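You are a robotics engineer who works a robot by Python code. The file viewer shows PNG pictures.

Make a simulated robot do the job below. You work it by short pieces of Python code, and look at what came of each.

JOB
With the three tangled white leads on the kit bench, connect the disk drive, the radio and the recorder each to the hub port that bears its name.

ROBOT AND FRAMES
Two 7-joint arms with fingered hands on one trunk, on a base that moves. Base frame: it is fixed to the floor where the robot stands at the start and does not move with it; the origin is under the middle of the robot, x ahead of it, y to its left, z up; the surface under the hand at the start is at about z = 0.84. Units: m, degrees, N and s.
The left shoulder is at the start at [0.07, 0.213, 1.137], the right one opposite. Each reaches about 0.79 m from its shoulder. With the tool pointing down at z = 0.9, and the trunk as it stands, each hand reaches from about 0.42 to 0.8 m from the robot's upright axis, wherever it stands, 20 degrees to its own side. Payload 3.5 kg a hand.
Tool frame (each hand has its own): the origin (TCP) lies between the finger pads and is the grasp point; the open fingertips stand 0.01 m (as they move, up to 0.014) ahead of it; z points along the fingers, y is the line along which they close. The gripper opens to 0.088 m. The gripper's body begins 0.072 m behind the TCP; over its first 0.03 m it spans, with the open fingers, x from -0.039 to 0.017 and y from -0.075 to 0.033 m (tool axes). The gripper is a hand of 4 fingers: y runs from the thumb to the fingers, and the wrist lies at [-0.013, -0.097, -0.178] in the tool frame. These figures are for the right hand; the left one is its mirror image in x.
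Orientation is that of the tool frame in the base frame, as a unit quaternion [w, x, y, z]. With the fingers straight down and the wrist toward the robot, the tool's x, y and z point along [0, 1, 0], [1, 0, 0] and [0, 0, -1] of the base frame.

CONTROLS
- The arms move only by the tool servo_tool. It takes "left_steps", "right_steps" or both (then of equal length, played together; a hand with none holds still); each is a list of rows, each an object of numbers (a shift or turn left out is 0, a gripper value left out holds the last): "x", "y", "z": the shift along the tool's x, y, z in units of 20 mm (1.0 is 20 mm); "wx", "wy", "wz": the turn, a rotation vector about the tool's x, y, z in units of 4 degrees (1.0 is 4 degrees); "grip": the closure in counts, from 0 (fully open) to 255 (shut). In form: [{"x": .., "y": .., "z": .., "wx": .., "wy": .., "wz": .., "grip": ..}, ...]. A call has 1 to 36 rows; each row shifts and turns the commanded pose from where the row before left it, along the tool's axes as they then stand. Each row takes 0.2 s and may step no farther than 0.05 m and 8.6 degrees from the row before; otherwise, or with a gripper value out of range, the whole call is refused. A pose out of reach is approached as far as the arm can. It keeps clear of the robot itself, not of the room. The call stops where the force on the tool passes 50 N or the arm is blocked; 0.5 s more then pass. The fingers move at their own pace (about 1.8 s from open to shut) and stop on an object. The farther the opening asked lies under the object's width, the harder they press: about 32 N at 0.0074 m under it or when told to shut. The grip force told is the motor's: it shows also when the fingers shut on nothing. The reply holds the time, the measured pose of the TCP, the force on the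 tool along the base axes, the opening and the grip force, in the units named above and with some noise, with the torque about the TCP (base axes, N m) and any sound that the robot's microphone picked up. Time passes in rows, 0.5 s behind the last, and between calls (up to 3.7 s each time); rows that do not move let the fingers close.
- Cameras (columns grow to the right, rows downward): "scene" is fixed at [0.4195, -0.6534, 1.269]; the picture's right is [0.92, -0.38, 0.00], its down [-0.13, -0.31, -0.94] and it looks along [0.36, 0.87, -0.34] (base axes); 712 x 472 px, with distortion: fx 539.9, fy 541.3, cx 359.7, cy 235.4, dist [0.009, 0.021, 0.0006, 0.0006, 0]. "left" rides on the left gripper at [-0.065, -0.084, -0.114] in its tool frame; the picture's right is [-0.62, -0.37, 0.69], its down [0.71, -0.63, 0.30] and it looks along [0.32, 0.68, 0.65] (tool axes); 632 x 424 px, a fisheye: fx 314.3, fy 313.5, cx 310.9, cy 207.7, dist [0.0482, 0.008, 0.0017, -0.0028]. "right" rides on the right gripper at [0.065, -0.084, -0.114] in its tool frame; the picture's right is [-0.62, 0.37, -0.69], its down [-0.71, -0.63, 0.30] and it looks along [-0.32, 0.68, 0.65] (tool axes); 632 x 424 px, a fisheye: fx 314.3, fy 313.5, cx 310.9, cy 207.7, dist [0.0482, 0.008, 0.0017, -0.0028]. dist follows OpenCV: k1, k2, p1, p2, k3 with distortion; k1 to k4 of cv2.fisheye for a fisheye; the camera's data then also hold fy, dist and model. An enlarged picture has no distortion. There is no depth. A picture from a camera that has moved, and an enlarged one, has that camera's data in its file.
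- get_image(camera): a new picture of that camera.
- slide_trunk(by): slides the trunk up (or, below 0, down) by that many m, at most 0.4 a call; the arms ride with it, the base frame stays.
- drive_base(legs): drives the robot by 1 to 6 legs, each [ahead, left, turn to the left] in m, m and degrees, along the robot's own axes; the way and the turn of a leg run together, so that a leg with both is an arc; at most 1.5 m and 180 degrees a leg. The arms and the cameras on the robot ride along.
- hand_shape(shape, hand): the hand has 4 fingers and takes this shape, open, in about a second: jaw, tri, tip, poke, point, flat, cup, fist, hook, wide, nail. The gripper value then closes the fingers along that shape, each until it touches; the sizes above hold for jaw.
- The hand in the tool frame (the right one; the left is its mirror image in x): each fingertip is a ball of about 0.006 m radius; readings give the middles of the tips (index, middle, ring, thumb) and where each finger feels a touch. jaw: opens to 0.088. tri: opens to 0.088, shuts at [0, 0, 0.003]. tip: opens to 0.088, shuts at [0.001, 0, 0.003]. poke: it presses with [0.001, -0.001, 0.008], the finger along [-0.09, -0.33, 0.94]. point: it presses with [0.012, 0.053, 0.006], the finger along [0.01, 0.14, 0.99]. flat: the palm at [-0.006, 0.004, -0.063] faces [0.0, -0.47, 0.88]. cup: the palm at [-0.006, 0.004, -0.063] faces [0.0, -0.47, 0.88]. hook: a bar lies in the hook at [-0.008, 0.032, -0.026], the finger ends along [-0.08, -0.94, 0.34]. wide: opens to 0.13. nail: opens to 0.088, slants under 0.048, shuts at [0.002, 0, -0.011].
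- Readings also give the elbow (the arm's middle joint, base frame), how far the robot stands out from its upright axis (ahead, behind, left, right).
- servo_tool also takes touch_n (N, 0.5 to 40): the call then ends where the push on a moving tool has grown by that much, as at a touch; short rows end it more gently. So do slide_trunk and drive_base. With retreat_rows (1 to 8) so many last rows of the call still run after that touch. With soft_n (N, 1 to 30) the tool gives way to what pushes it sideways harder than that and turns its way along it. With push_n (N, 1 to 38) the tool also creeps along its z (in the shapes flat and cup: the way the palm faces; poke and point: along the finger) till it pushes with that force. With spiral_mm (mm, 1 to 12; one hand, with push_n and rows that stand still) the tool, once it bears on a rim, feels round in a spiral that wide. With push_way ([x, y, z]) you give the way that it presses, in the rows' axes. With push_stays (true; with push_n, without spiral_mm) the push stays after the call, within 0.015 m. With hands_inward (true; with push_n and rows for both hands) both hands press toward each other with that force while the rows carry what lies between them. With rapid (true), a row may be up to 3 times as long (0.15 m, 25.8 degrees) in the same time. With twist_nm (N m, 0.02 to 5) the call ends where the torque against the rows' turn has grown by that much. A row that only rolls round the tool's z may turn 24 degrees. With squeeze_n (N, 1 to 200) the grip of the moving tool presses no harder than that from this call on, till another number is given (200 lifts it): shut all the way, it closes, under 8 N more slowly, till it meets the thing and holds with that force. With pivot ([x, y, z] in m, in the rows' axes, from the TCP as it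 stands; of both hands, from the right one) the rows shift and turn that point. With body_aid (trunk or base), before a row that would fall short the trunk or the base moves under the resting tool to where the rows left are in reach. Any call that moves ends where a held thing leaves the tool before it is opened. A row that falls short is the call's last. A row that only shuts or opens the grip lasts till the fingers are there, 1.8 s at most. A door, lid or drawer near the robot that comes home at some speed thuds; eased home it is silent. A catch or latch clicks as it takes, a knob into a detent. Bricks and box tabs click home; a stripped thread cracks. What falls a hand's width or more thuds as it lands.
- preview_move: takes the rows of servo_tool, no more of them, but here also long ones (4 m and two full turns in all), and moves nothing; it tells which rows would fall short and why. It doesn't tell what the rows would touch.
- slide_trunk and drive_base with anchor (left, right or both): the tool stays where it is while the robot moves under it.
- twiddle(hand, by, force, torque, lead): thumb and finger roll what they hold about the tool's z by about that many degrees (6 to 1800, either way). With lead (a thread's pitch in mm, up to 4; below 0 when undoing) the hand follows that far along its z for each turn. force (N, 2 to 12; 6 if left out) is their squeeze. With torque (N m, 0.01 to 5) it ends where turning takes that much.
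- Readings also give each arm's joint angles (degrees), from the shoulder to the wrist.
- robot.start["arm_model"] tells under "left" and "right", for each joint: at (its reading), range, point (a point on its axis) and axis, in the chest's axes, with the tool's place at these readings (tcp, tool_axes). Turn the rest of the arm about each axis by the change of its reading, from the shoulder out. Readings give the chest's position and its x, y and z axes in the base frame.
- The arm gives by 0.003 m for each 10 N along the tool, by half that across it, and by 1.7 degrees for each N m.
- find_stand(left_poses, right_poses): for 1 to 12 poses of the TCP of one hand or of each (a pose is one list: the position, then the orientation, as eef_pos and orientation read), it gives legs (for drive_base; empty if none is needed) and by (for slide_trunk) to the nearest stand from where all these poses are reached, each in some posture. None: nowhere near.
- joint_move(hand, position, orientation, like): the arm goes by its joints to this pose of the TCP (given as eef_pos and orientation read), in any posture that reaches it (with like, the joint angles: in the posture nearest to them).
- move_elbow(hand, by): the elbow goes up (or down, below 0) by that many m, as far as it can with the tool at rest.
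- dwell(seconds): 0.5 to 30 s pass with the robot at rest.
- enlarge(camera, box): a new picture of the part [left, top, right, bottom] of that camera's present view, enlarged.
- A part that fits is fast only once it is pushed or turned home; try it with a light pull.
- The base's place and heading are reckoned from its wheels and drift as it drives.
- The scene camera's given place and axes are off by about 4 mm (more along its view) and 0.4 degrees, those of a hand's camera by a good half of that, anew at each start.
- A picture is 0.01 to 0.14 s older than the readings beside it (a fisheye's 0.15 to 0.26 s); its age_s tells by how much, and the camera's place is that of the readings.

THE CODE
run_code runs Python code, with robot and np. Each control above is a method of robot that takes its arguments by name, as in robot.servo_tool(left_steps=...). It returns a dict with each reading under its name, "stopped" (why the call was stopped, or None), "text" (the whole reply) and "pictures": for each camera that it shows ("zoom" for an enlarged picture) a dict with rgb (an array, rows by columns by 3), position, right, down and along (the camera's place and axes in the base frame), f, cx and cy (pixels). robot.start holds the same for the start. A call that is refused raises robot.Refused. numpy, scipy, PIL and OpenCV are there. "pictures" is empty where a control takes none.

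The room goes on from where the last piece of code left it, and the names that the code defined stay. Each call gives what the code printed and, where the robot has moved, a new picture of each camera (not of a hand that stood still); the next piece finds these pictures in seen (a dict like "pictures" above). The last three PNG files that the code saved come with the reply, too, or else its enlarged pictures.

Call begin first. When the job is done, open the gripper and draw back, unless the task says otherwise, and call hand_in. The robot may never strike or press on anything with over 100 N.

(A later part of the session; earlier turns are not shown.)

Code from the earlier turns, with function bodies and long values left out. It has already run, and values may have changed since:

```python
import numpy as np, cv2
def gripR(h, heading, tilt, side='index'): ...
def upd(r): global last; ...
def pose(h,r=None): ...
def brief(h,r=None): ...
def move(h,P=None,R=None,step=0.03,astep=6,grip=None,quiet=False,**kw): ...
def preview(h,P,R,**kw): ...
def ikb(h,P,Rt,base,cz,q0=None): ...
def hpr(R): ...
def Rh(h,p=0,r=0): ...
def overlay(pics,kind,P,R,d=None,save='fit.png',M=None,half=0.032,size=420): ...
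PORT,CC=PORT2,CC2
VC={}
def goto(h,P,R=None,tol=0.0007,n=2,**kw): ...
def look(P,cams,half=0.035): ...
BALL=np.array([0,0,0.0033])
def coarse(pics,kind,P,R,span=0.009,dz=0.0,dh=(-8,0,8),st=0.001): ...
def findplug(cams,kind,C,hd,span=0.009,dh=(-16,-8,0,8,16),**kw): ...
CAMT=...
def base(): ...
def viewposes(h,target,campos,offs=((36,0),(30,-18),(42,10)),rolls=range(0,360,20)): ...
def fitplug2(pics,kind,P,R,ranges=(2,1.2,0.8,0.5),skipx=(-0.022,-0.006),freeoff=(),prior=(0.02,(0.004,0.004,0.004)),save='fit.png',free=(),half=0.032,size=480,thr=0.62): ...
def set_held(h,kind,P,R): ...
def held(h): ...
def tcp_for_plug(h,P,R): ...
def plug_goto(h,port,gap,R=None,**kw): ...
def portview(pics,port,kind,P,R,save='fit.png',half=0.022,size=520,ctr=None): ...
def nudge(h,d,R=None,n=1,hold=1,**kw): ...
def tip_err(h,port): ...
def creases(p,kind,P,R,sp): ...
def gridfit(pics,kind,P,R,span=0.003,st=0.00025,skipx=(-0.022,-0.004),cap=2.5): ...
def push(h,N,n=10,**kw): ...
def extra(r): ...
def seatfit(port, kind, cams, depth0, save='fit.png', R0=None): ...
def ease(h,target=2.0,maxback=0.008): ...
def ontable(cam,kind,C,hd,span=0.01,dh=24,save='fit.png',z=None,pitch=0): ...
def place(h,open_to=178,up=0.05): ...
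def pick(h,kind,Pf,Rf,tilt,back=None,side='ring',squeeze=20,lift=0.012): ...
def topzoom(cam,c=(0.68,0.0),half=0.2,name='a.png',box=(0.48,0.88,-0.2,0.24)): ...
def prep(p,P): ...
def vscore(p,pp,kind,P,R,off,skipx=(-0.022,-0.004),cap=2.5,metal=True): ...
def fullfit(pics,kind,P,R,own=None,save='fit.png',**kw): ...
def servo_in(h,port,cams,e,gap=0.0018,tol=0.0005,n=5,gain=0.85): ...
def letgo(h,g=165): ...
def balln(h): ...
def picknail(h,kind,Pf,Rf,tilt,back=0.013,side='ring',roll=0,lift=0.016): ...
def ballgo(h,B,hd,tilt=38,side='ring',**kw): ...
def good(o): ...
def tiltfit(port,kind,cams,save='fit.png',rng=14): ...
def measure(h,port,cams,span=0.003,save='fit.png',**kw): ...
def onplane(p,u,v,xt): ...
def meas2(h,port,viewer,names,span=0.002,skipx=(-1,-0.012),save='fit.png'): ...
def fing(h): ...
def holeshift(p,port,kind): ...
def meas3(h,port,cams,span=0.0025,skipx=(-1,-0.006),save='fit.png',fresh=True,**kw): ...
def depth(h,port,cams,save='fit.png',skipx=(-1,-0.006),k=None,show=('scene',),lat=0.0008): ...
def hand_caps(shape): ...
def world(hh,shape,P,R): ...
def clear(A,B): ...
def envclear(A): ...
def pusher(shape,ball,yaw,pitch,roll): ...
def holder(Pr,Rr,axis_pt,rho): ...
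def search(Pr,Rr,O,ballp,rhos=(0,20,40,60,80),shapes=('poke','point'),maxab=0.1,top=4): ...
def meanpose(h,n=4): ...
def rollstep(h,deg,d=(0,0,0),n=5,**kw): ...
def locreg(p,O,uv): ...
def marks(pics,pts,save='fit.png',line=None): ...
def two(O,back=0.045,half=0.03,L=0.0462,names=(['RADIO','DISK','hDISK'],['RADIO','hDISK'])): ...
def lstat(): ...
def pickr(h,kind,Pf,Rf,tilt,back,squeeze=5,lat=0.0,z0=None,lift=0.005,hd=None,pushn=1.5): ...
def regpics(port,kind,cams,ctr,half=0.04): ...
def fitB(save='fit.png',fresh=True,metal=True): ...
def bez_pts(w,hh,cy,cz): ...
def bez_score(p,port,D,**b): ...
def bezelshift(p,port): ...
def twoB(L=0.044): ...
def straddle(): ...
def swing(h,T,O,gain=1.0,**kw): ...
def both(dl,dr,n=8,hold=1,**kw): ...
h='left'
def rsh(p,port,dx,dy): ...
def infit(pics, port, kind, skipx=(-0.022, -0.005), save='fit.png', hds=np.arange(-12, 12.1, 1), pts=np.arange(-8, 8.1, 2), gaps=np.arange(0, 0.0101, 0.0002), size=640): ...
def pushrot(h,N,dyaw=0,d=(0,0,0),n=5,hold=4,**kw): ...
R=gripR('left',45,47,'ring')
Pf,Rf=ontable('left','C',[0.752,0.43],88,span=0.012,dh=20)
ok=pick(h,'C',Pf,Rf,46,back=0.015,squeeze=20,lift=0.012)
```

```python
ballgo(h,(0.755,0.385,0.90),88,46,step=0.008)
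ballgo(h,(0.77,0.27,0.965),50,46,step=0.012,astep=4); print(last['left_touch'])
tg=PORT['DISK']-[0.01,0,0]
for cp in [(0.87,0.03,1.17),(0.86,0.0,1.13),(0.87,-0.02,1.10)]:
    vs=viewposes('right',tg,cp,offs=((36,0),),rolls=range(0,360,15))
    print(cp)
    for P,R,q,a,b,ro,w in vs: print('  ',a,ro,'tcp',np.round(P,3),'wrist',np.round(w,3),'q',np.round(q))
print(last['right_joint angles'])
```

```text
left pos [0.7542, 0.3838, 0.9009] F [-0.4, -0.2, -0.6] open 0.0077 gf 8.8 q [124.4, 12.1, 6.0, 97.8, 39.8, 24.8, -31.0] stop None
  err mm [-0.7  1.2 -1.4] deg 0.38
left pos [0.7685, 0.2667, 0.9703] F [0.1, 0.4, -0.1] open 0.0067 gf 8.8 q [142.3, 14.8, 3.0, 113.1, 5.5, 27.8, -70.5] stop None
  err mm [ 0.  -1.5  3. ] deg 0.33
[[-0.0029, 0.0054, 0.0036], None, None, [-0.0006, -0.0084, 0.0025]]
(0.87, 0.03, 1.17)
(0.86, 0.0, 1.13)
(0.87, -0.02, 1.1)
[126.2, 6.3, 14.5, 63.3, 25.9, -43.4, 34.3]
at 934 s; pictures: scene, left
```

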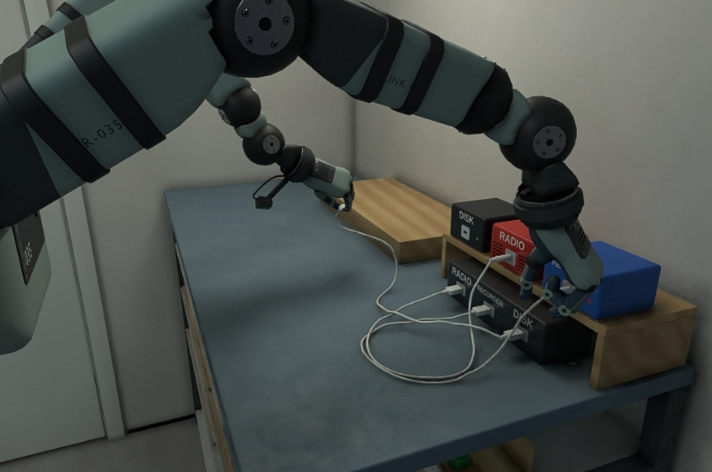

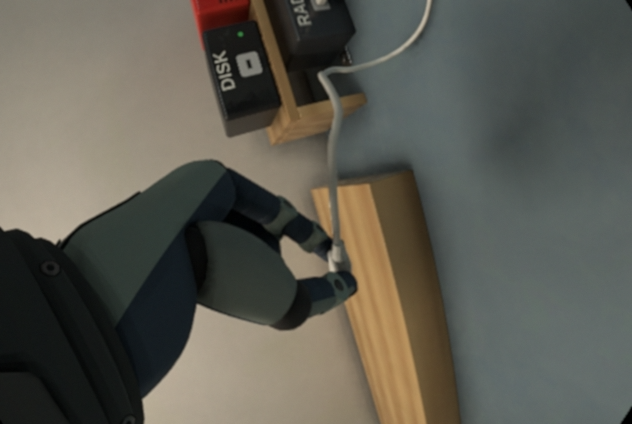

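```python
P,R=held('left')
overlay(look(P-R[:,0]*0.012,['left','scene'],half=0.04),'C',P,R,save='a.png',size=560)
for cp in [(0.83,-0.02,1.13),(0.81,0.0,1.15),(0.84,-0.05,1.09),(0.80,0.02,1.17),(0.84,-0.08,1.03)]:
    vs=viewposes('right',tg,cp,offs=((36,0),(20,0),(10,-15)),rolls=range(0,360,15))
    print(cp)
    for P,R,q,a,b,ro,w in vs: print('  ',a,b,ro,'tcp',np.round(P,3),'wrist',np.round(w,3),'q',np.round(q))
```

```text
38.  -7. 130.]
   10 -15 30 tcp [0.872 0.116 1.066] wrist [0.73  0.031 1.183] q [109. -13.  70.  40.  44.  -9. 138.]
   10 -15 270 tcp [0.82  0.033 0.998] wrist [ 0.784 -0.088  1.156] q [113.   1.  38.  53.   8. -39.  37.]
   10 -15 285 tcp [0.814 0.049 1.002] wrist [ 0.766 -0.081  1.15 ] q [115.   4.  42.  61.  11. -31.  50.]
   10 -15 300 tcp [0.812 0.066 1.009] wrist [ 0.75  -0.07   1.146] q [115.   5.  47.  67.  14. -24.  64.]
   10 -15 315 tcp [0.814 0.081 1.017] wrist [ 0.736 -0.055  1.146] q [115.   5.  51.  70.  17. -17.  78.]
   10 -15 330 tcp [0.82  0.095 1.027] wrist [ 0.726 -0.038  1.148] q [114.   4.  55.  70.  22. -12.  92.]
   10 -15 345 tcp [0.829 0.106 1.038] wrist [ 0.72  -0.019  1.153] q [113.   1.  59.  68.  26.  -9. 106.]
(0.84, -0.05, 1.09)
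   36 0 0 tcp [0.808 0.074 1.001] wrist [ 0.767 -0.063  1.145] q [106.   1.  68.  49.  42. -41. 114.]
   36 0 270 tcp [ 0.868 -0.018  0.94 ] wrist [ 0.785 -0.124  1.092] q [108.   4.  35.  56.  10. -22.  47.]
   36 0 285 tcp [ 0.848 -0.006  0.941] wrist [ 0.774 -0.114  1.096] q [110.   5.  39.  61.  16. -23.  60.]
   36 0 300 tcp [0.83  0.008 0.946] wrist [ 0.765 -0.103  1.102] q [110.   6.  44.  63.  21. -25.  72.]
   36 0 315 tcp [0.817 0.025 0.955] wrist [ 0.761 -0.091  1.111] q [110.   6.  49.  63.  26. -29.  84.]
   36 0 330 tcp [0.808 0.042 0.968] wrist [ 0.759 -0.081  1.122] q [109.   5.  55.  61.  31. -33.  96.]
   36 0 345 tcp [0.805 0.059 0.984] wrist [ 0.762 -0.071  1.134] q [108.   4.  62.  57.  37. -37. 106.]
   20 0 0 tcp [0.845 0.067 0.988] wrist [ 0.751 -0.064  1.11 ] q [105.   6.  61.  63.  26. -17. 108.]
   20 0 15 tcp [0.848 0.076 0.998] wrist [ 0.755 -0.052  1.125] q [105.   3.  66.  57.  32. -20. 119.]
   20 0 30 tcp [0.855 0.082 1.009] wrist [ 0.763 -0.042  1.139] q [103.  -1.  71.  47.  39. -24. 128.]
   20 0 300 tcp [0.864 0.027 0.957] wrist [ 0.781 -0.118  1.071] q [102.   8.  45.  56.   2. -19.  54.]
   20 0 315 tcp [0.855 0.037 0.962] wrist [ 0.768 -0.106  1.076] q [104.   9.  48.  62.   8. -15.  67.]
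   20 0 330 tcp [0.849 0.047 0.969] wrist [ 0.758 -0.092  1.085] q [105.   9.  52.  65.  13. -14.  81.]
   20 0 345 tcp [0.845 0.058 0.977] wrist [ 0.752 -0.078  1.097] q [106.   8.  56.  65.  19. -15.  95.]
   10 -15 0 tcp [0.847 0.09  1.023] wrist [ 0.751 -0.074  1.092] q [ 99.  11.  66.  66.  10. -12. 102.]
   10 -15 15 tcp [0.86  0.094 1.034] wrist [ 0.75  -0.06   1.106] q [ 99.   9.  71.  63.  16. -10. 115.]
   10 -15 30 tcp [0.875 0.094 1.043] wrist [ 0.753 -0.048  1.121] q [ 99.   6.  75.  58.  22.  -9. 127.]
   10 -15 45 tcp [0.892 0.091 1.05 ] wrist [ 0.761 -0.037  1.137] q [ 99.   1.  80.  49.  30. -10. 137.]
   10 -15 315 tcp [0.829 0.062 0.982] wrist [ 0.782 -0.117  1.065] q [ 97.  12.  57.  56.  -1. -30.  60.]
   10 -15 330 tcp [0.831 0.074 0.996] wrist [ 0.768 -0.104  1.071] q [ 98.  13.  59.  62.   2. -23.  74.]
   10 -15 345 tcp [0.837 0.083 1.009] wrist [ 0.757 -0.089  1.08 ] q [ 99.  13.  63.  65.   5. -17.  88.]
(0.8, 0.02, 1.17)
   36 0 195 tcp [ 0.888 -0.027  1.051] wrist [ 0.77  -0.056  1.213] q [124. -13.  16.  51.  13. -27.  20.]
   36 0 210 tcp [ 0.868 -0.029  1.039] wrist [ 0.757 -0.053  1.206] q [126. -13.  20.  58.  21. -26.  32.]
   36 0 225 tcp [ 0.848 -0.025  1.029] wrist [ 0.744 -0.046  1.201] q [128. -12.  25.  62.  27. -26.  44.]
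   36 0 240 tcp [ 0.828 -0.016  1.021] wrist [ 0.733 -0.036  1.199] q [129. -12.  29.  65.  34. -28.  57.]
   36 0 255 tcp [ 0.81  -0.002  1.016] wrist [ 0.724 -0.024  1.198] q [128. -12.  34.  65.  39. -31.  70.]
   36 0 270 tcp [0.796 0.017 1.014] wrist [ 0.718 -0.01   1.199] q [127. -13.  39.  63.  45. -34.  82.]
   36 0 285 tcp [0.786 0.038 1.016] wrist [0.715 0.005 1.203] q [125. -14.  44.  59.  50. -38.  93.]
   36 0 300 tcp [0.781 0.06  1.021] wrist [0.716 0.019 1.208] q [122. -17.  48.  51.  55. -43. 102.]
   36 0 315 tcp [0.781 0.082 1.028] wrist [0.721 0.032 1.215] q [124. -19.  42.  50.  43. -50. 125.]
   20 0 240 tcp [0.865 0.011 1.029] wrist [ 0.775 -0.066  1.193] q [120.  -7.  26.  52.   9. -29.  27.]
   20 0 255 tcp [0.853 0.016 1.023] wrist [ 0.758 -0.06   1.185] q [123.  -5.  30.  60.  16. -23.  40.]
   20 0 270 tcp [0.842 0.023 1.02 ] wrist [ 0.742 -0.051  1.18 ] q [124.  -5.  35.  66.  22. -19.  54.]
   20 0 285 tcp [0.832 0.034 1.018] wrist [ 0.728 -0.038  1.177] q [124.  -5.  39.  68.  28. -17.  68.]
   20 0 300 tcp [0.825 0.046 1.018] wrist [ 0.718 -0.021  1.177] q [124.  -6.  43.  69.  34. -16.  82.]
   20 0 315 tcp [0.821 0.059 1.021] wrist [ 0.711 -0.003  1.179] q [123.  -9.  47.  66.  39. -18.  96.]
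   20 0 330 tcp [0.82  0.073 1.025] wrist [0.709 0.015 1.184] q [121. -12.  51.  60.  45. -20. 108.]
   20 0 345 tcp [0.823 0.085 1.03 ] wrist [0.711 0.033 1.191] q [118. -16.  54.  50.  51. -24. 118.]
   10 -15 0 tcp [0.839 0.123 1.059] wrist [0.709 0.027 1.183] q [115.  -9.  62.  57.  40.  -9. 123.]
   10 -15 15 tcp [0.854 0.125 1.069] wrist [0.714 0.045 1.191] q [113. -15.  65.  45.  45. -11. 133.]
   10 -15 270 tcp [0.81  0.041 1.016] wrist [ 0.767 -0.065  1.183] q [119.  -2.  37.  58.  14. -38.  42.]
   10 -15 285 tcp [0.805 0.058 1.019] wrist [ 0.75  -0.057  1.177] q [120.   0.  42.  64.  17. -30.  56.]
   10 -15 300 tcp [0.804 0.075 1.024] wrist [ 0.734 -0.044  1.172] q [120.   1.  47.  69.  21. -23.  70.]
   10 -15 315 tcp [0.808 0.091 1.032] wrist [ 0.722 -0.029  1.171] q [119.   1.  51.  70.  24. -17.  84.]
   10 -15 330 tcp [0.815 0.105 1.04 ] wrist [ 0.713 -0.011  1.172] q [118.  -1.  55.  69.  29. -13.  98.]
   10 -15 345 tcp [0.825 0.116 1.05 ] wrist [0.709 0.008 1.176] q [117.  -4.  59.  65.  34. -10. 111.]
(0.84, -0.08, 1.03)
   36 0 0 tcp [0.808 0.061 0.973] wrist [ 0.762 -0.112  1.067] q [ 96.  15.  71.  63.  20. -32. 109.]
   36 0 15 tcp [0.812 0.069 0.994] wrist [ 0.769 -0.109  1.081] q [ 94.  14.  79.  59.  26. -37. 119.]
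   36 0 30 tcp [0.821 0.074 1.015] wrist [ 0.779 -0.109  1.093] q [ 92.  11.  87.  52.  33. -40. 126.]
   36 0 285 tcp [0.864 0.003 0.901] wrist [ 0.781 -0.147  1.008] q [ 93.  11.  45.  53.  -4. -18.  50.]
   36 0 300 tcp [0.845 0.015 0.906] wrist [ 0.77  -0.139  1.016] q [ 96.  13.  49.  59.   2. -19.  62.]
   36 0 315 tcp [0.829 0.027 0.918] wrist [ 0.763 -0.131  1.027] q [ 97.  14.  53.  63.   6. -21.  74.]
   36 0 330 tcp [0.816 0.04  0.933] wrist [ 0.759 -0.123  1.039] q [ 97.  15.  58.  65.  11. -24.  86.]
   36 0 345 tcp [0.809 0.051 0.952] wrist [ 0.759 -0.117  1.053] q [ 97.  15.  64.  65.  16. -28.  98.]
   20 0 0 tcp [0.847 0.063 0.969] wrist [ 0.751 -0.101  1.037] q [ 93.  15.  66.  66.   6. -12. 101.]
   20 0 15 tcp [0.849 0.068 0.982] wrist [ 0.753 -0.094  1.055] q [ 93.  14.  71.  65.  12. -15. 114.]
   20 0 30 tcp [0.855 0.071 0.994] wrist [ 0.759 -0.09   1.073] q [ 93.  13.  77.  61.  19. -18. 126.]
   20 0 45 tcp [0.863 0.072 1.006] wrist [ 0.769 -0.087  1.089] q [ 92.  10.  83.  55.  26. -22. 135.]
   20 0 60 tcp [0.873 0.071 1.015] wrist [ 0.783 -0.088  1.102] q [ 91.   5.  91.  43.  35. -28. 142.]
   20 0 315 tcp [0.86  0.042 0.936] wrist [ 0.772 -0.13   0.994] q [ 87.  13.  56.  54. -10. -16.  61.]
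   20 0 330 tcp [0.853 0.05  0.945] wrist [ 0.761 -0.12   1.006] q [ 90.  14.  58.  61.  -5. -13.  74.]
   20 0 345 tcp [0.848 0.057 0.956] wrist [ 0.753 -0.11   1.02 ] q [ 92.  15.  62.  65.   0. -12.  88.]
   10 -15 0 tcp [0.845 0.074 1.009] wrist [ 0.752 -0.106  1.017] q [ 85.  17.  73.  64.  -9. -15.  94.]
   10 -15 15 tcp [0.858 0.075 1.022] wrist [ 0.749 -0.096  1.035] q [ 86.  17.  76.  66.  -4. -11. 108.]
   10 -15 30 tcp [0.872 0.072 1.033] wrist [ 0.751 -0.089  1.053] q [ 87.  16.  80.  65.   2.  -8. 122.]
   10 -15 45 tcp [0.888 0.068 1.039] wrist [ 0.758 -0.084  1.072] q [ 87.  14.  85.  61.  10.  -8. 134.]
   10 -15 60 tcp [0.905 0.061 1.041] wrist [ 0.769 -0.082  1.088] q [ 88.  11.  91.  55.  18.  -9. 145.]
   10 -15 330 tcp [0.832 0.066 0.977] wrist [ 0.772 -0.127  0.989] q [ 81.  15.  70.  53. -14. -28.  66.]
   10 -15 345 tcp [0.837 0.072 0.994] wrist [ 0.76  -0.116  1.002] q [ 83.  16.  71.  60. -12. -21.  80.]
at 934 s; pictures: a.png
```

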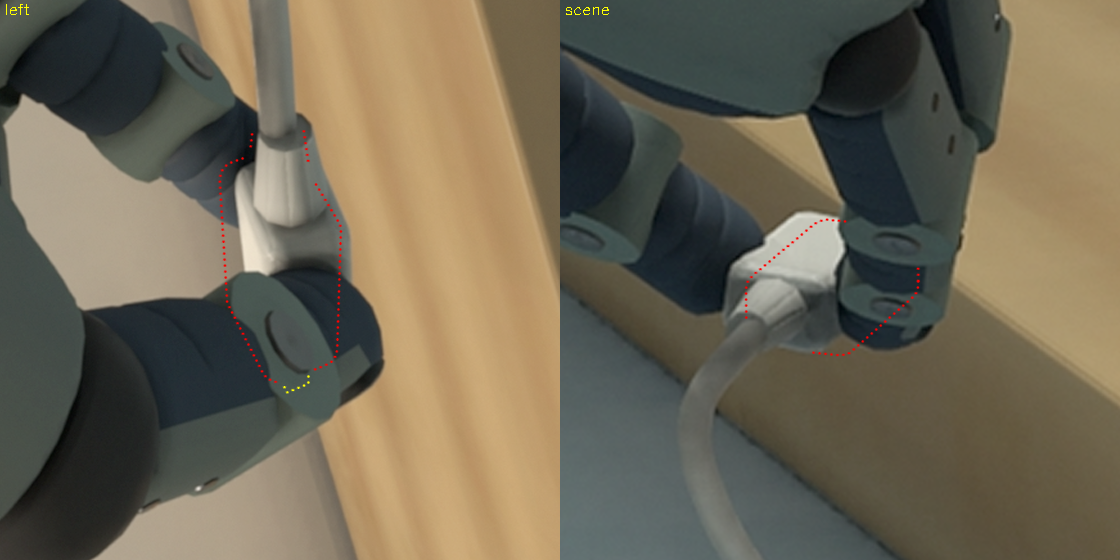

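```python
vs=viewposes('right',tg,(0.825,-0.02,1.14),offs=((36,0),),rolls=range(210,300,15))
for P,R,q,a,b,ro,w in vs: print('  ',a,b,ro,'tcp',np.round(P,3),'wrist',np.round(w,3),'q',np.round(q))
ballgo(h,(0.80,0.18,0.96),25,46,step=0.012,astep=3); print(last['left_touch'])
ballgo(h,(0.83,0.10,0.957),0,46,step=0.012,astep=3); print(last['left_touch'])
upd(robot.dwell(seconds=0.5))
P,R=held('left')
overlay(look(P-R[:,0]*0.012,['left','scene'],half=0.04),'C',P,R,save='a.png',size=560)
```

```text
36 0 240 tcp [ 0.876 -0.035  0.994] wrist [ 0.78  -0.098  1.161] q [118.  -4.  26.  55.  15. -25.  36.]
   36 0 255 tcp [ 0.855 -0.028  0.987] wrist [ 0.768 -0.089  1.16 ] q [120.  -3.  30.  60.  21. -25.  48.]
   36 0 270 tcp [ 0.836 -0.016  0.985] wrist [ 0.757 -0.079  1.161] q [121.  -3.  34.  63.  27. -27.  61.]
   36 0 285 tcp [ 0.819 -0.     0.986] wrist [ 0.749 -0.066  1.164] q [121.  -3.  39.  64.  33. -30.  73.]
left pos [0.798, 0.1791, 0.9613] F [-0.6, 0.2, 0.0] open 0.008 gf 9.1 q [135.9, 15.1, 4.3, 104.7, -15.9, 17.6, -92.9] stop None
  err mm [ 0.2  0.1 -1. ] deg 0.38
[[-0.001, 0.0051, 0.0025], None, None, [0.0006, -0.0079, 0.0019]]
left pos [0.8286, 0.1026, 0.9589] F [-0.2, -0.4, 0.3] open 0.008 gf 8.6 q [126.2, 13.8, 8.0, 87.2, -29.9, -2.7, -105.2] stop None
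  err mm [ 1.   2.6 -0.4] deg 0.59
[[-0.0013, 0.0054, 0.0034], None, None, [-0.0004, -0.0077, 0.0028]]
at 939 s; pictures: scene, left, a.png
```

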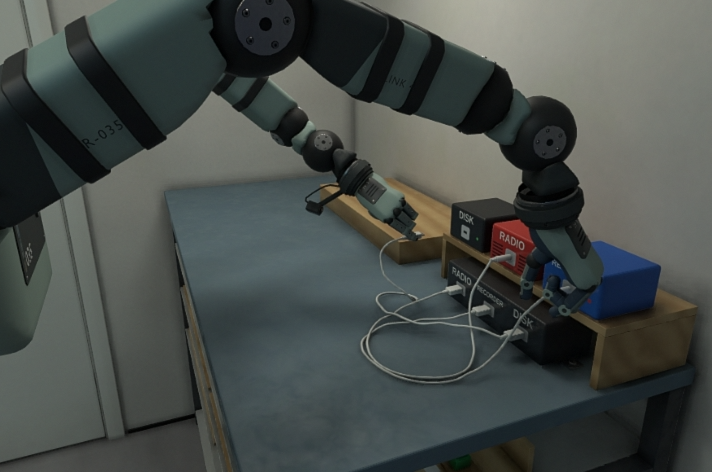

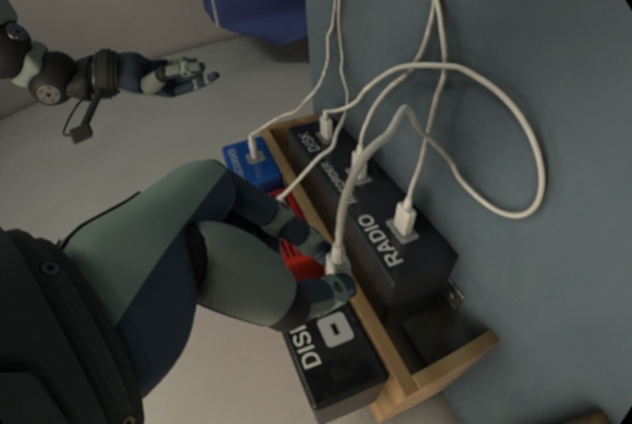

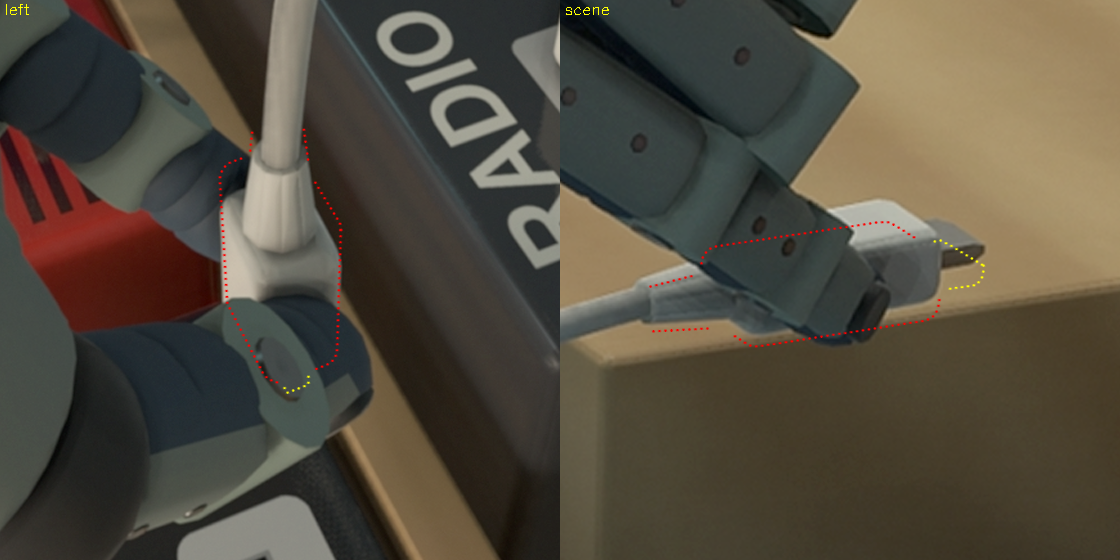

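```python
S=np.array(seen['scene']['position']); u=(tg-S)/np.linalg.norm(tg-S)
for cp in [(0.82,-0.02,1.19),(0.81,0.01,1.195),(0.82,0.0,1.18)]:
    vs=viewposes('right',tg,cp,offs=((36,0),(45,0)),rolls=range(180,300,15)); print(cp)
    for P,R,q,a,b,ro,w in vs:
        T=[P+R@np.array(t) for t in ([0,0.02,0.01],[0,-0.02,0.01],[-0.02,0.03,-0.02])]
        d=min(np.linalg.norm(np.cross(t-S,u)) for t in T)
        print('  ',a,b,ro,'tcp',np.round(P,3),'wrist',np.round(w,3),'q',np.round(q),'clear',round(d,3))
```

```text
(0.82, -0.02, 1.19)
   36 0 240 tcp [ 0.863 -0.048  1.043] wrist [ 0.776 -0.095  1.22 ] q [125.  -6.  24.  54.  19. -36.  35.] clear 0.034
   36 0 255 tcp [ 0.842 -0.041  1.037] wrist [ 0.764 -0.087  1.219] q [127.  -5.  28.  59.  26. -37.  47.] clear 0.03
   36 0 270 tcp [ 0.822 -0.03   1.035] wrist [ 0.753 -0.076  1.219] q [128.  -5.  33.  61.  33. -39.  59.] clear 0.009
   36 0 285 tcp [ 0.805 -0.014  1.035] wrist [ 0.745 -0.063  1.222] q [127.  -6.  37.  61.  39. -42.  71.] clear 0.024
   45 0 210 tcp [ 0.883 -0.072  1.057] wrist [ 0.779 -0.092  1.23 ] q [125. -10.  16.  50.  18. -35.  27.] clear 0.056
   45 0 225 tcp [ 0.857 -0.07   1.047] wrist [ 0.768 -0.086  1.229] q [127. -10.  20.  55.  26. -38.  37.] clear 0.033
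   45 0 240 tcp [ 0.831 -0.062  1.04 ] wrist [ 0.759 -0.077  1.229] q [129. -10.  24.  58.  32. -42.  48.] clear 0.025
   45 0 255 tcp [ 0.807 -0.048  1.037] wrist [ 0.752 -0.066  1.231] q [129. -10.  28.  58.  39. -48.  59.] clear 0.002
   45 0 270 tcp [ 0.787 -0.029  1.038] wrist [ 0.747 -0.055  1.235] q [128. -11.  32.  56.  45. -54.  69.] clear 0.032
   45 0 285 tcp [ 0.772 -0.006  1.042] wrist [ 0.746 -0.043  1.24 ] q [127. -13.  35.  51.  50. -61.  79.] clear 0.062
(0.81, 0.01, 1.195)
   36 0 225 tcp [ 0.861 -0.036  1.055] wrist [ 0.765 -0.062  1.232] q [127. -12.  21.  53.  22. -36.  34.] clear 0.044
   36 0 240 tcp [ 0.839 -0.03   1.047] wrist [ 0.753 -0.054  1.229] q [129. -11.  25.  58.  29. -37.  46.] clear 0.034
   36 0 255 tcp [ 0.82  -0.019  1.042] wrist [ 0.742 -0.043  1.228] q [129. -12.  30.  60.  36. -39.  58.] clear 0.02
   36 0 270 tcp [ 0.803 -0.003  1.04 ] wrist [ 0.734 -0.03   1.229] q [129. -12.  34.  59.  42. -42.  70.] clear 0.034
   36 0 285 tcp [0.79  0.016 1.041] wrist [ 0.729 -0.015  1.232] q [128. -14.  39.  55.  48. -47.  81.] clear 0.058
   45 0 195 tcp [ 0.877 -0.058  1.072] wrist [ 0.766 -0.056  1.242] q [127. -16.  13.  50.  22. -36.  28.] clear 0.059
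   45 0 210 tcp [ 0.851 -0.057  1.06 ] wrist [ 0.755 -0.05   1.239] q [129. -16.  17.  54.  30. -39.  38.] clear 0.041
   45 0 225 tcp [ 0.826 -0.049  1.052] wrist [ 0.746 -0.041  1.238] q [130. -17.  21.  56.  36. -44.  49.] clear 0.03
   45 0 240 tcp [ 0.802 -0.035  1.046] wrist [ 0.739 -0.03   1.238] q [130. -17.  25.  56.  43. -49.  60.] clear 0.018
   45 0 255 tcp [ 0.783 -0.015  1.044] wrist [ 0.735 -0.018  1.241] q [129. -19.  28.  53.  48. -56.  70.] clear 0.043
(0.82, 0.0, 1.18)
   36 0 240 tcp [ 0.857 -0.035  1.033] wrist [ 0.769 -0.07   1.212] q [125.  -9.  24.  54.  24. -36.  41.] clear 0.026
   36 0 255 tcp [ 0.836 -0.026  1.027] wrist [ 0.758 -0.06   1.211] q [126.  -9.  28.  58.  31. -37.  53.] clear 0.014
   36 0 270 tcp [ 0.817 -0.012  1.025] wrist [ 0.748 -0.048  1.212] q [126. -10.  33.  59.  37. -40.  65.] clear 0.009
   36 0 285 tcp [0.802 0.006 1.025] wrist [ 0.742 -0.035  1.214] q [126. -11.  38.  57.  43. -43.  76.] clear 0.038
   45 0 210 tcp [ 0.873 -0.06   1.046] wrist [ 0.772 -0.066  1.222] q [125. -14.  16.  51.  24. -36.  33.] clear 0.039
   45 0 225 tcp [ 0.847 -0.055  1.037] wrist [ 0.762 -0.059  1.221] q [127. -14.  20.  54.  31. -40.  44.] clear 0.022
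   45 0 240 tcp [ 0.822 -0.044  1.031] wrist [ 0.754 -0.049  1.221] q [127. -14.  24.  55.  37. -45.  54.] clear 0.011
   45 0 255 tcp [ 0.8   -0.027  1.028] wrist [ 0.748 -0.037  1.224] q [127. -15.  28.  54.  43. -51.  65.] clear 0.019
   45 0 270 tcp [ 0.782 -0.005  1.029] wrist [ 0.745 -0.025  1.227] q [126. -17.  31.  50.  48. -58.  75.] clear 0.05
   45 0 285 tcp [0.77  0.019 1.034] wrist [ 0.745 -0.013  1.232] q [124. -19.  31.  45.  48. -66.  89.] clear 0.079
at 939 s; pictures: none, as the robot has not moved
```

```python
vs=viewposes('right',tg,(0.82,-0.02,1.19),offs=((36,0),),rolls=[240]); PV,RV=vs[0][:2]
P,R=pose('right'); move('right',P+[0,0,0.06],R,step=0.02); extra(last)
print(preview('right',PV,RV))
goto('right',PV,RV,step=0.02,n=1); extra(last)
ballgo(h,(0.875,0.092,0.953),0,46,step=0.008); print(last['left_touch'])
upd(robot.dwell(seconds=0.7)); VC.clear()
P,R=held(h); print('model',P,hpr(R))
pics=regpics('DISK','C',['right','scene','left'],PORT['DISK']-[0.028,0,0],half=0.05)
P,R=fullfit(pics,'C',P+[0,0.002,0],R,own='left',skipx=(-0.022,-0.008))
portview(pics,'DISK','C',P,R,save='b.png',size=500,half=0.018,ctr=PORT['DISK'])
```

```text
right pos [0.8251, -0.2202, 1.0445] F [0.9, -0.4, 0.1] open 0.0225 gf 0.0 q [130.8, 4.5, 12.9, 59.3, 27.2, -51.8, 33.0] stop None
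  err mm [ 0.6  1.2 -0.6] deg 0.0
every row is in reach
right fingertips at the last pose, as now bent (base frame): [[0.879, -0.057, 1.036], [0.855, -0.075, 1.076], [0.847, -0.088, 1.077], [0.847, -0.042, 1.046]]
right pos [0.8629, -0.0479, 1.0423] F [-0.7, 1.1, 0.3] open 0.0225 gf 0.1 q [126.6, -5.2, 24.7, 57.6, 19.7, -33.4, 35.3] stop None
  err mm [-0.5  0.3 -0.7] deg 0.37
left pos [0.8736, 0.0896, 0.9529] F [-0.2, -0.7, 0.1] open 0.0065 gf 8.6 q [118.0, 11.0, 10.9, 70.7, -29.1, -9.5, -100.6] stop None
  err mm [ 1.  -2.4 -2.4] deg 0.38
[[-0.0007, 0.0054, 0.0039], None, None, [-0.0001, -0.0085, 0.0014]]
model [0.8909 0.088  0.9482] [-0.3576 -0.0521  0.3596]
    right hole shift mm [1.61 0.27] contrast 45
    left hole shift mm [ 0.8  -0.81] contrast 62
P [0.8942 0.0915 0.9513] hpr [1.1 1.4 3.4] score 0.65
at 947 s; pictures: scene, right, left, fit.png, b.png
```

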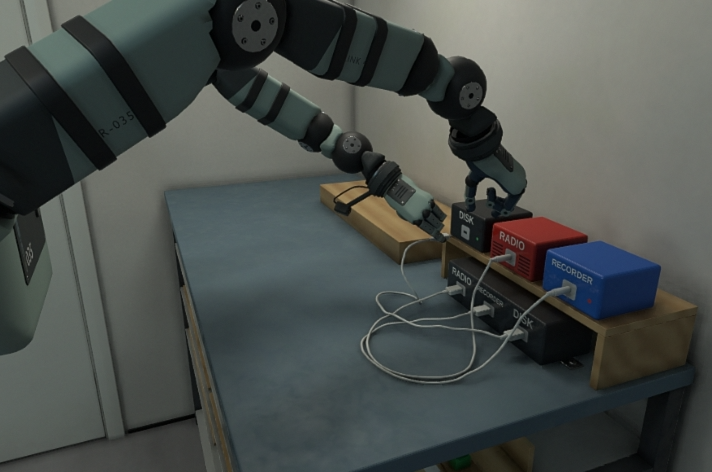

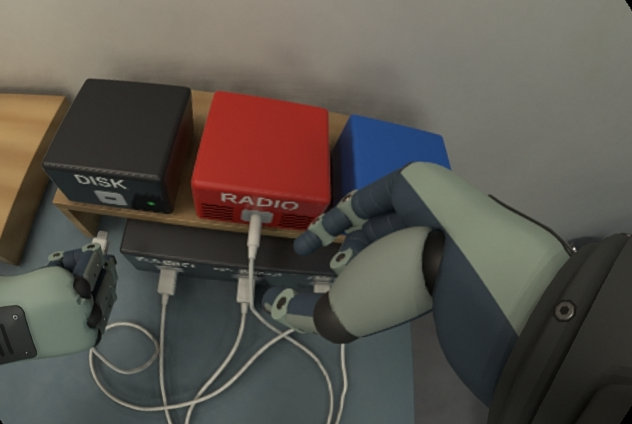

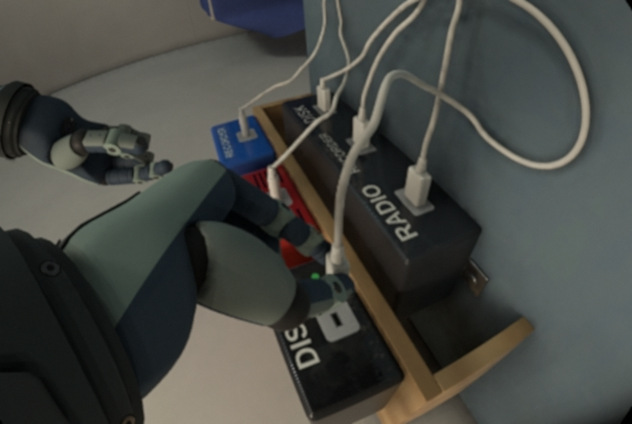

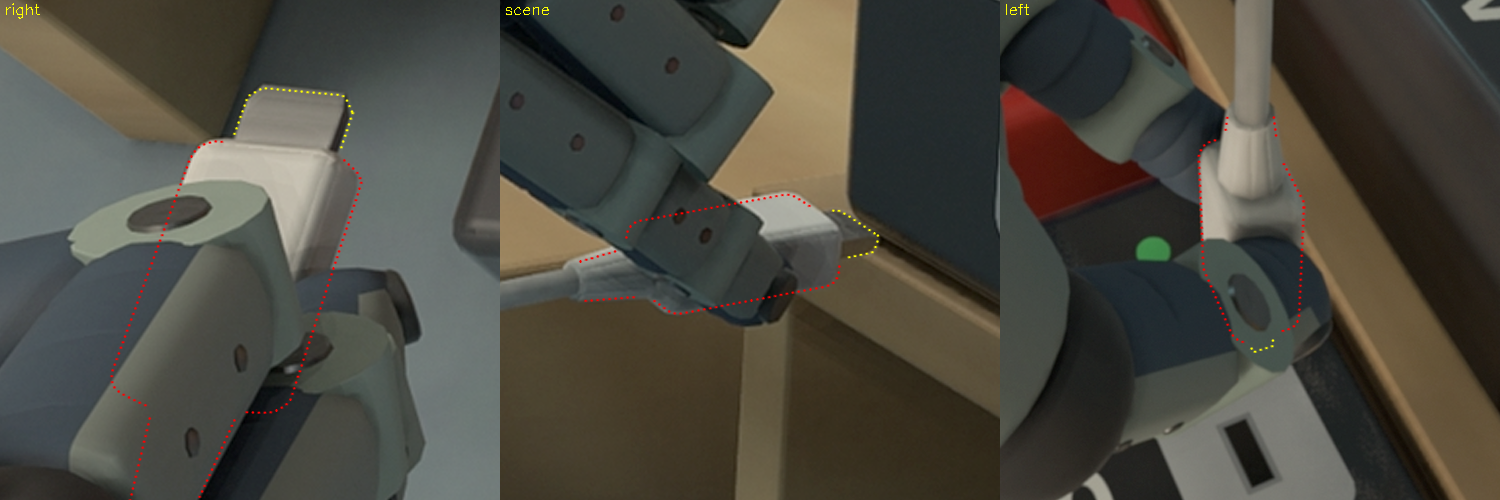

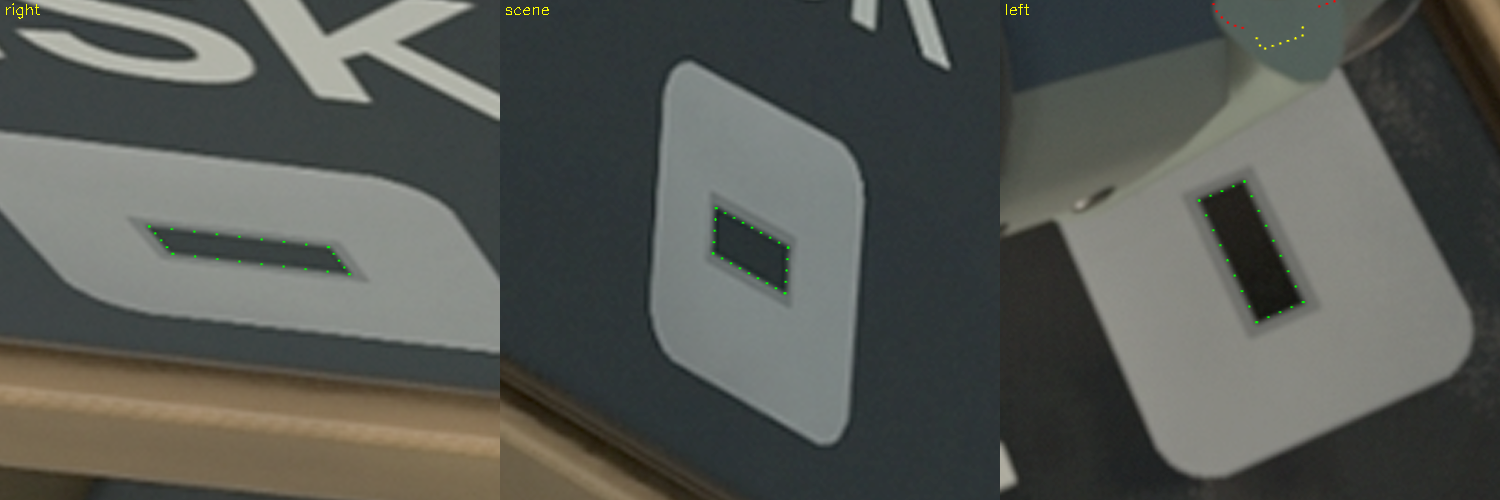

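```python
set_held(h,'C',P,R)
plug_goto(h,'DISK',0.005,step=0.005,n=0); extra(last)
upd(robot.dwell(seconds=0.7)); print(last['left_touch'])
pics=regpics('DISK','C',['right','scene','left'],PORT['DISK']-[0.02,0,0],half=0.045)
P,R=held(h)
P,R=fullfit(pics,'C',P,R,own='left',skipx=(-0.022,-0.008),save='a.png'); set_held(h,'C',P,R)
e=meas3(h,'DISK',['right','scene'],skipx=(-0.022,-0.008))
```

```text
left pos [0.8979, 0.0926, 0.9579] F [-0.5, 0.5, -0.7] open 0.0067 gf 9.1 q [111.4, 12.4, 14.1, 57.6, -31.9, -17.8, -97.2] stop None
  err mm [0.5 0.6 2.6] deg 0.52
[[-0.0005, 0.0054, 0.0042], None, None, [-0.0009, -0.0086, 0.0024]]
    right hole shift mm [1.71 0.33] contrast 31
    left hole shift mm [-2.34 -2.41] contrast 13
P [0.9169 0.0946 0.9532] hpr [ 2.   0.  -2.1] score 0.59
    right hole shift mm [1.71 0.33] contrast 34
    scene hole shift mm [-0.01 -0.07] contrast 37
  tip err mm [-6.15  1.23  0.19] hpr [ 2.   0.  -2.1] score 0.47
at 949 s; pictures: scene, left, a.png, fit.png
```

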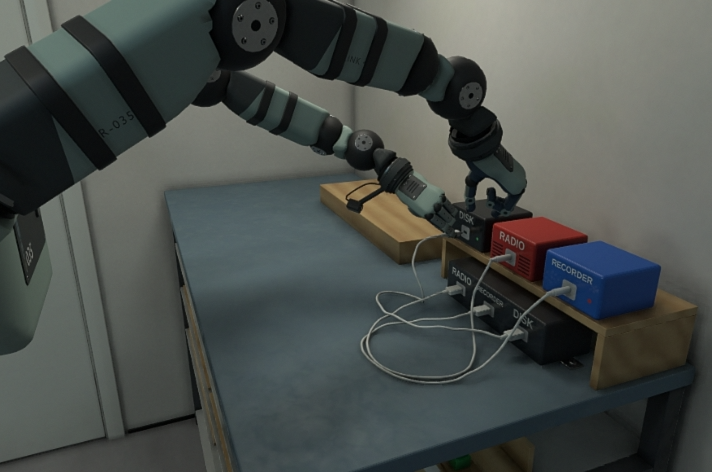

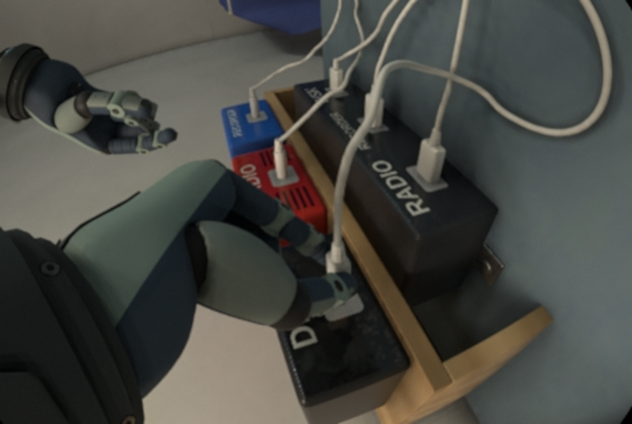

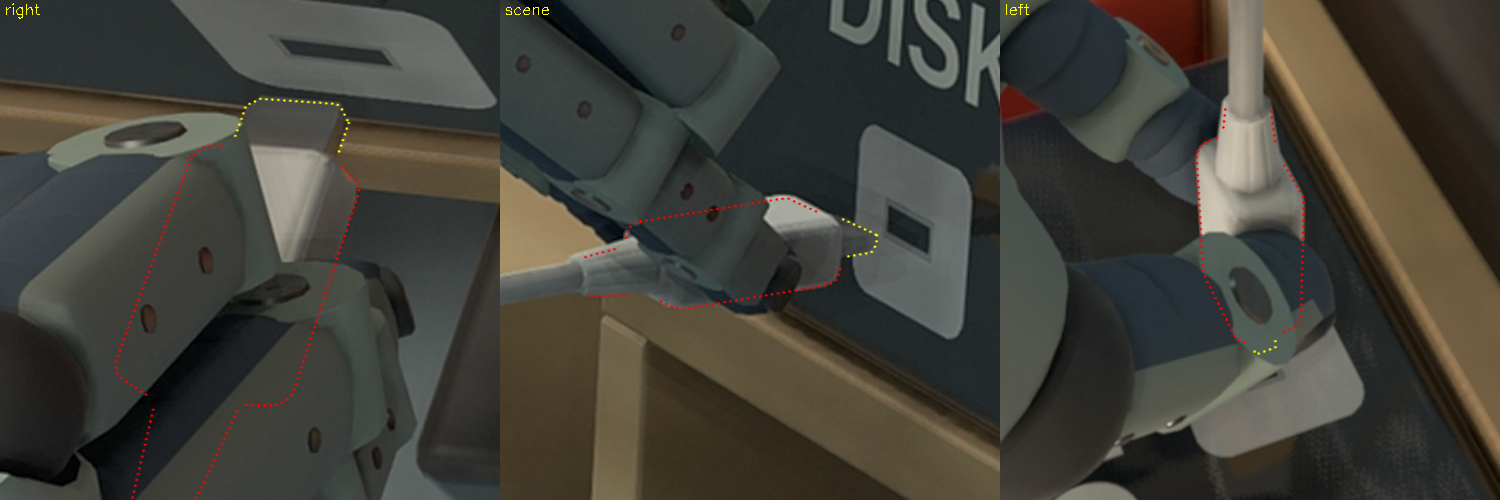

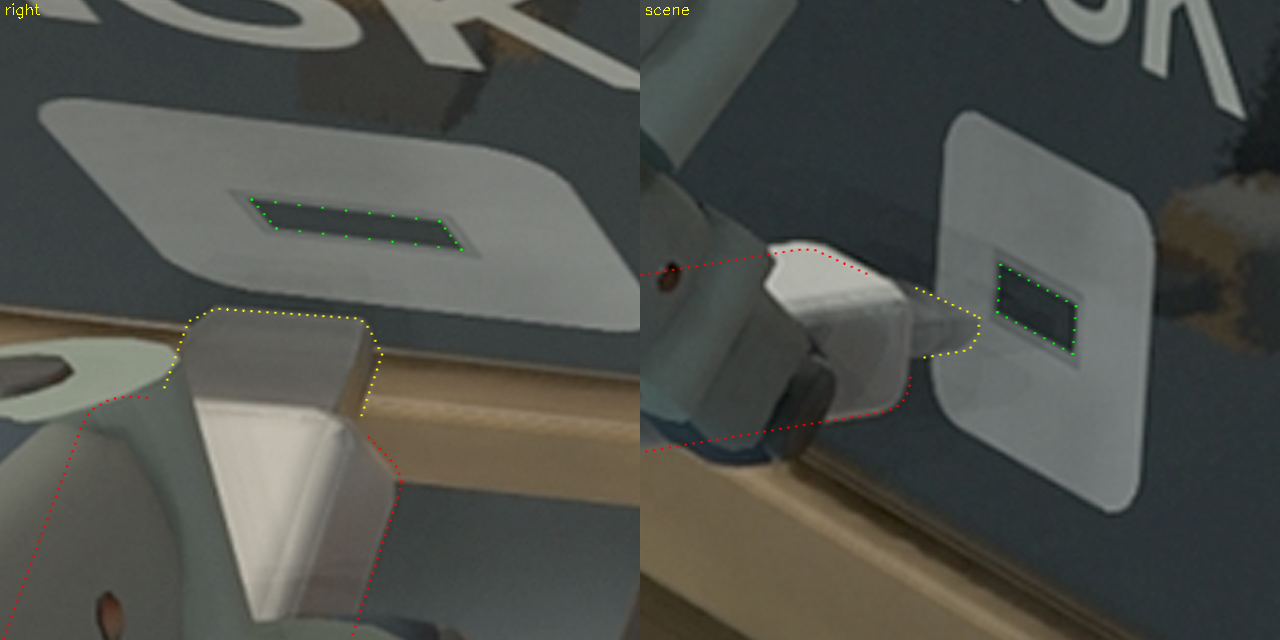

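```python
P,R=held(h); set_held(h,'C',P,Rh(1.5,0.5,0))
nudge(h,[0.0035,-0.0012,-0.0003],n=3); upd(robot.dwell(seconds=0.6))
e=meas3(h,'DISK',['right','scene'],skipx=(-1,-0.008))
```

```text
moved mm [ 3.4 -2.2  0.9] asked [ 3.5 -1.2 -0.3] F [0.5, 0.2, 0.5] chest z 1.1342 
    right hole shift mm [1.53 0.26] contrast 32
    scene hole shift mm [ 0.06 -0.17] contrast 23
  tip err mm [-1.6  -0.87  0.39] hpr [ 1.5  0.5 -0. ] score 0.47
at 950 s; pictures: scene, left, fit.png
```

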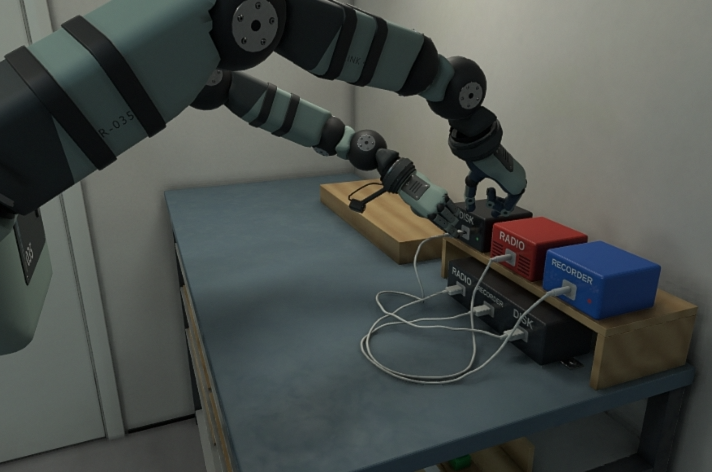

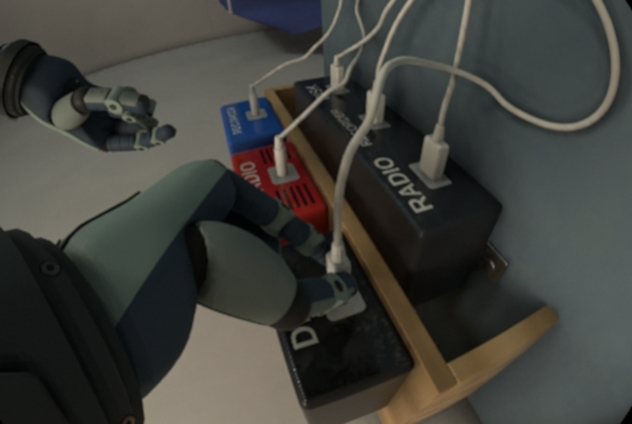

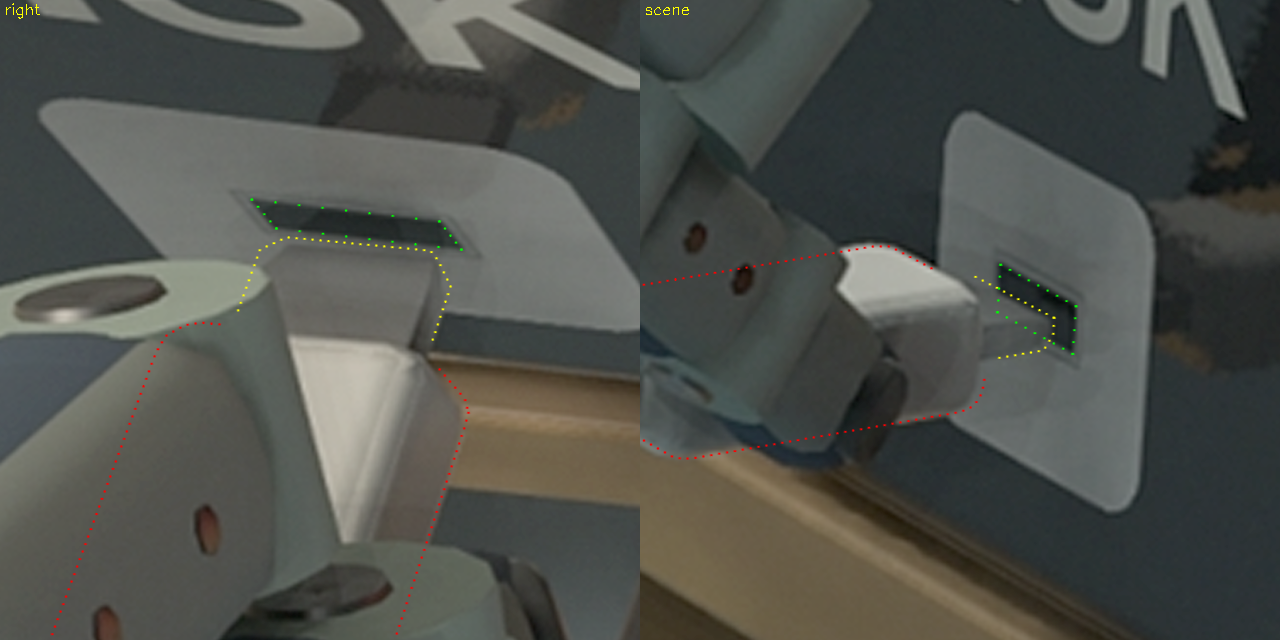

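```python
nudge(h,[0.0,0.0008,-0.0004],n=2); upd(robot.dwell(seconds=0.6))
e=meas3(h,'DISK',['right','scene'],skipx=(-1,-0.008))
```

```text
moved mm [ 0.7  1.8 -1.4] asked [ 0.   0.8 -0.4] F [0.2, 0.3, -0.2] chest z 1.1342 
    right hole shift mm [1.4  0.24] contrast 30
    scene hole shift mm [ 0.05 -0.15] contrast 25
  tip err mm [-1.55  0.53  0.29] hpr [ 1.5  0.5 -0. ] score 0.45
at 951 s; pictures: scene, fit.png
```

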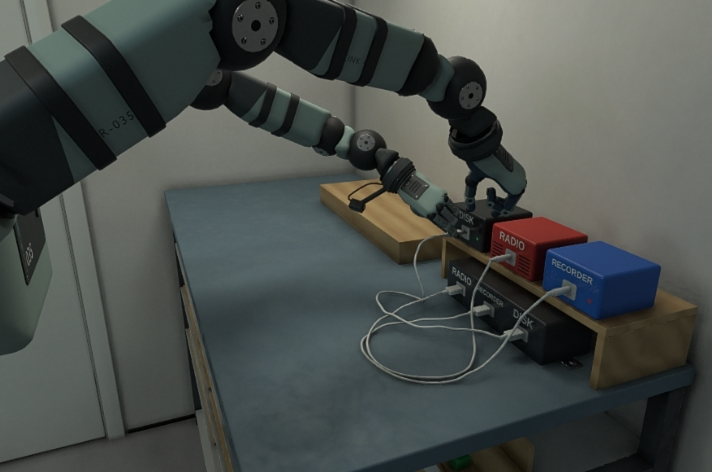

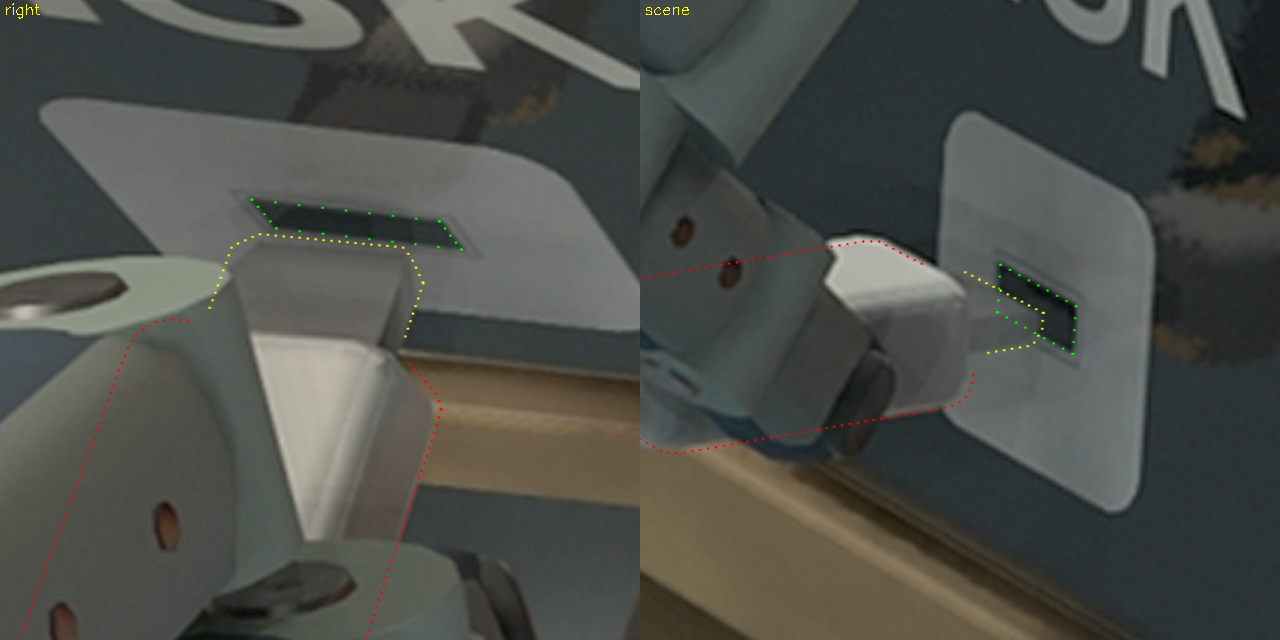

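```python
nudge(h,[0.0045,-0.0001,-0.0002],n=6,touch_n=2.5); extra(last); upd(robot.dwell(seconds=0.5)); brief(h); print(last['left_touch'])
P,R=held(h); print(tip_err(h,'DISK')*1000)
pics=look(PORT['DISK']-[0.012,0,0],['right','scene'],half=0.04); pics[0]=rsh(pics[0],'DISK',1.5,0.26)
portview(pics,'DISK','C',P,R,save='fit.png',size=640)
```

```text
moved mm [1.6 0.2 1.1] asked [ 4.5 -0.1 -0.2] F [-1.9, -0.7, -0.2] chest z 1.1342 
left pos [0.9036, 0.0927, 0.9584] F [-1.6, 0.1, -0.1] open 0.0079 gf 8.8 q [109.4, 11.9, 14.9, 53.7, -31.8, -19.6, -96.4] stop None
[[-0.0011, 0.005, 0.0023], None, None, [-0.0013, -0.0072, 0.0028]]
[0.2501 0.9298 1.1946]
at 954 s; pictures: scene, left, fit.png
```

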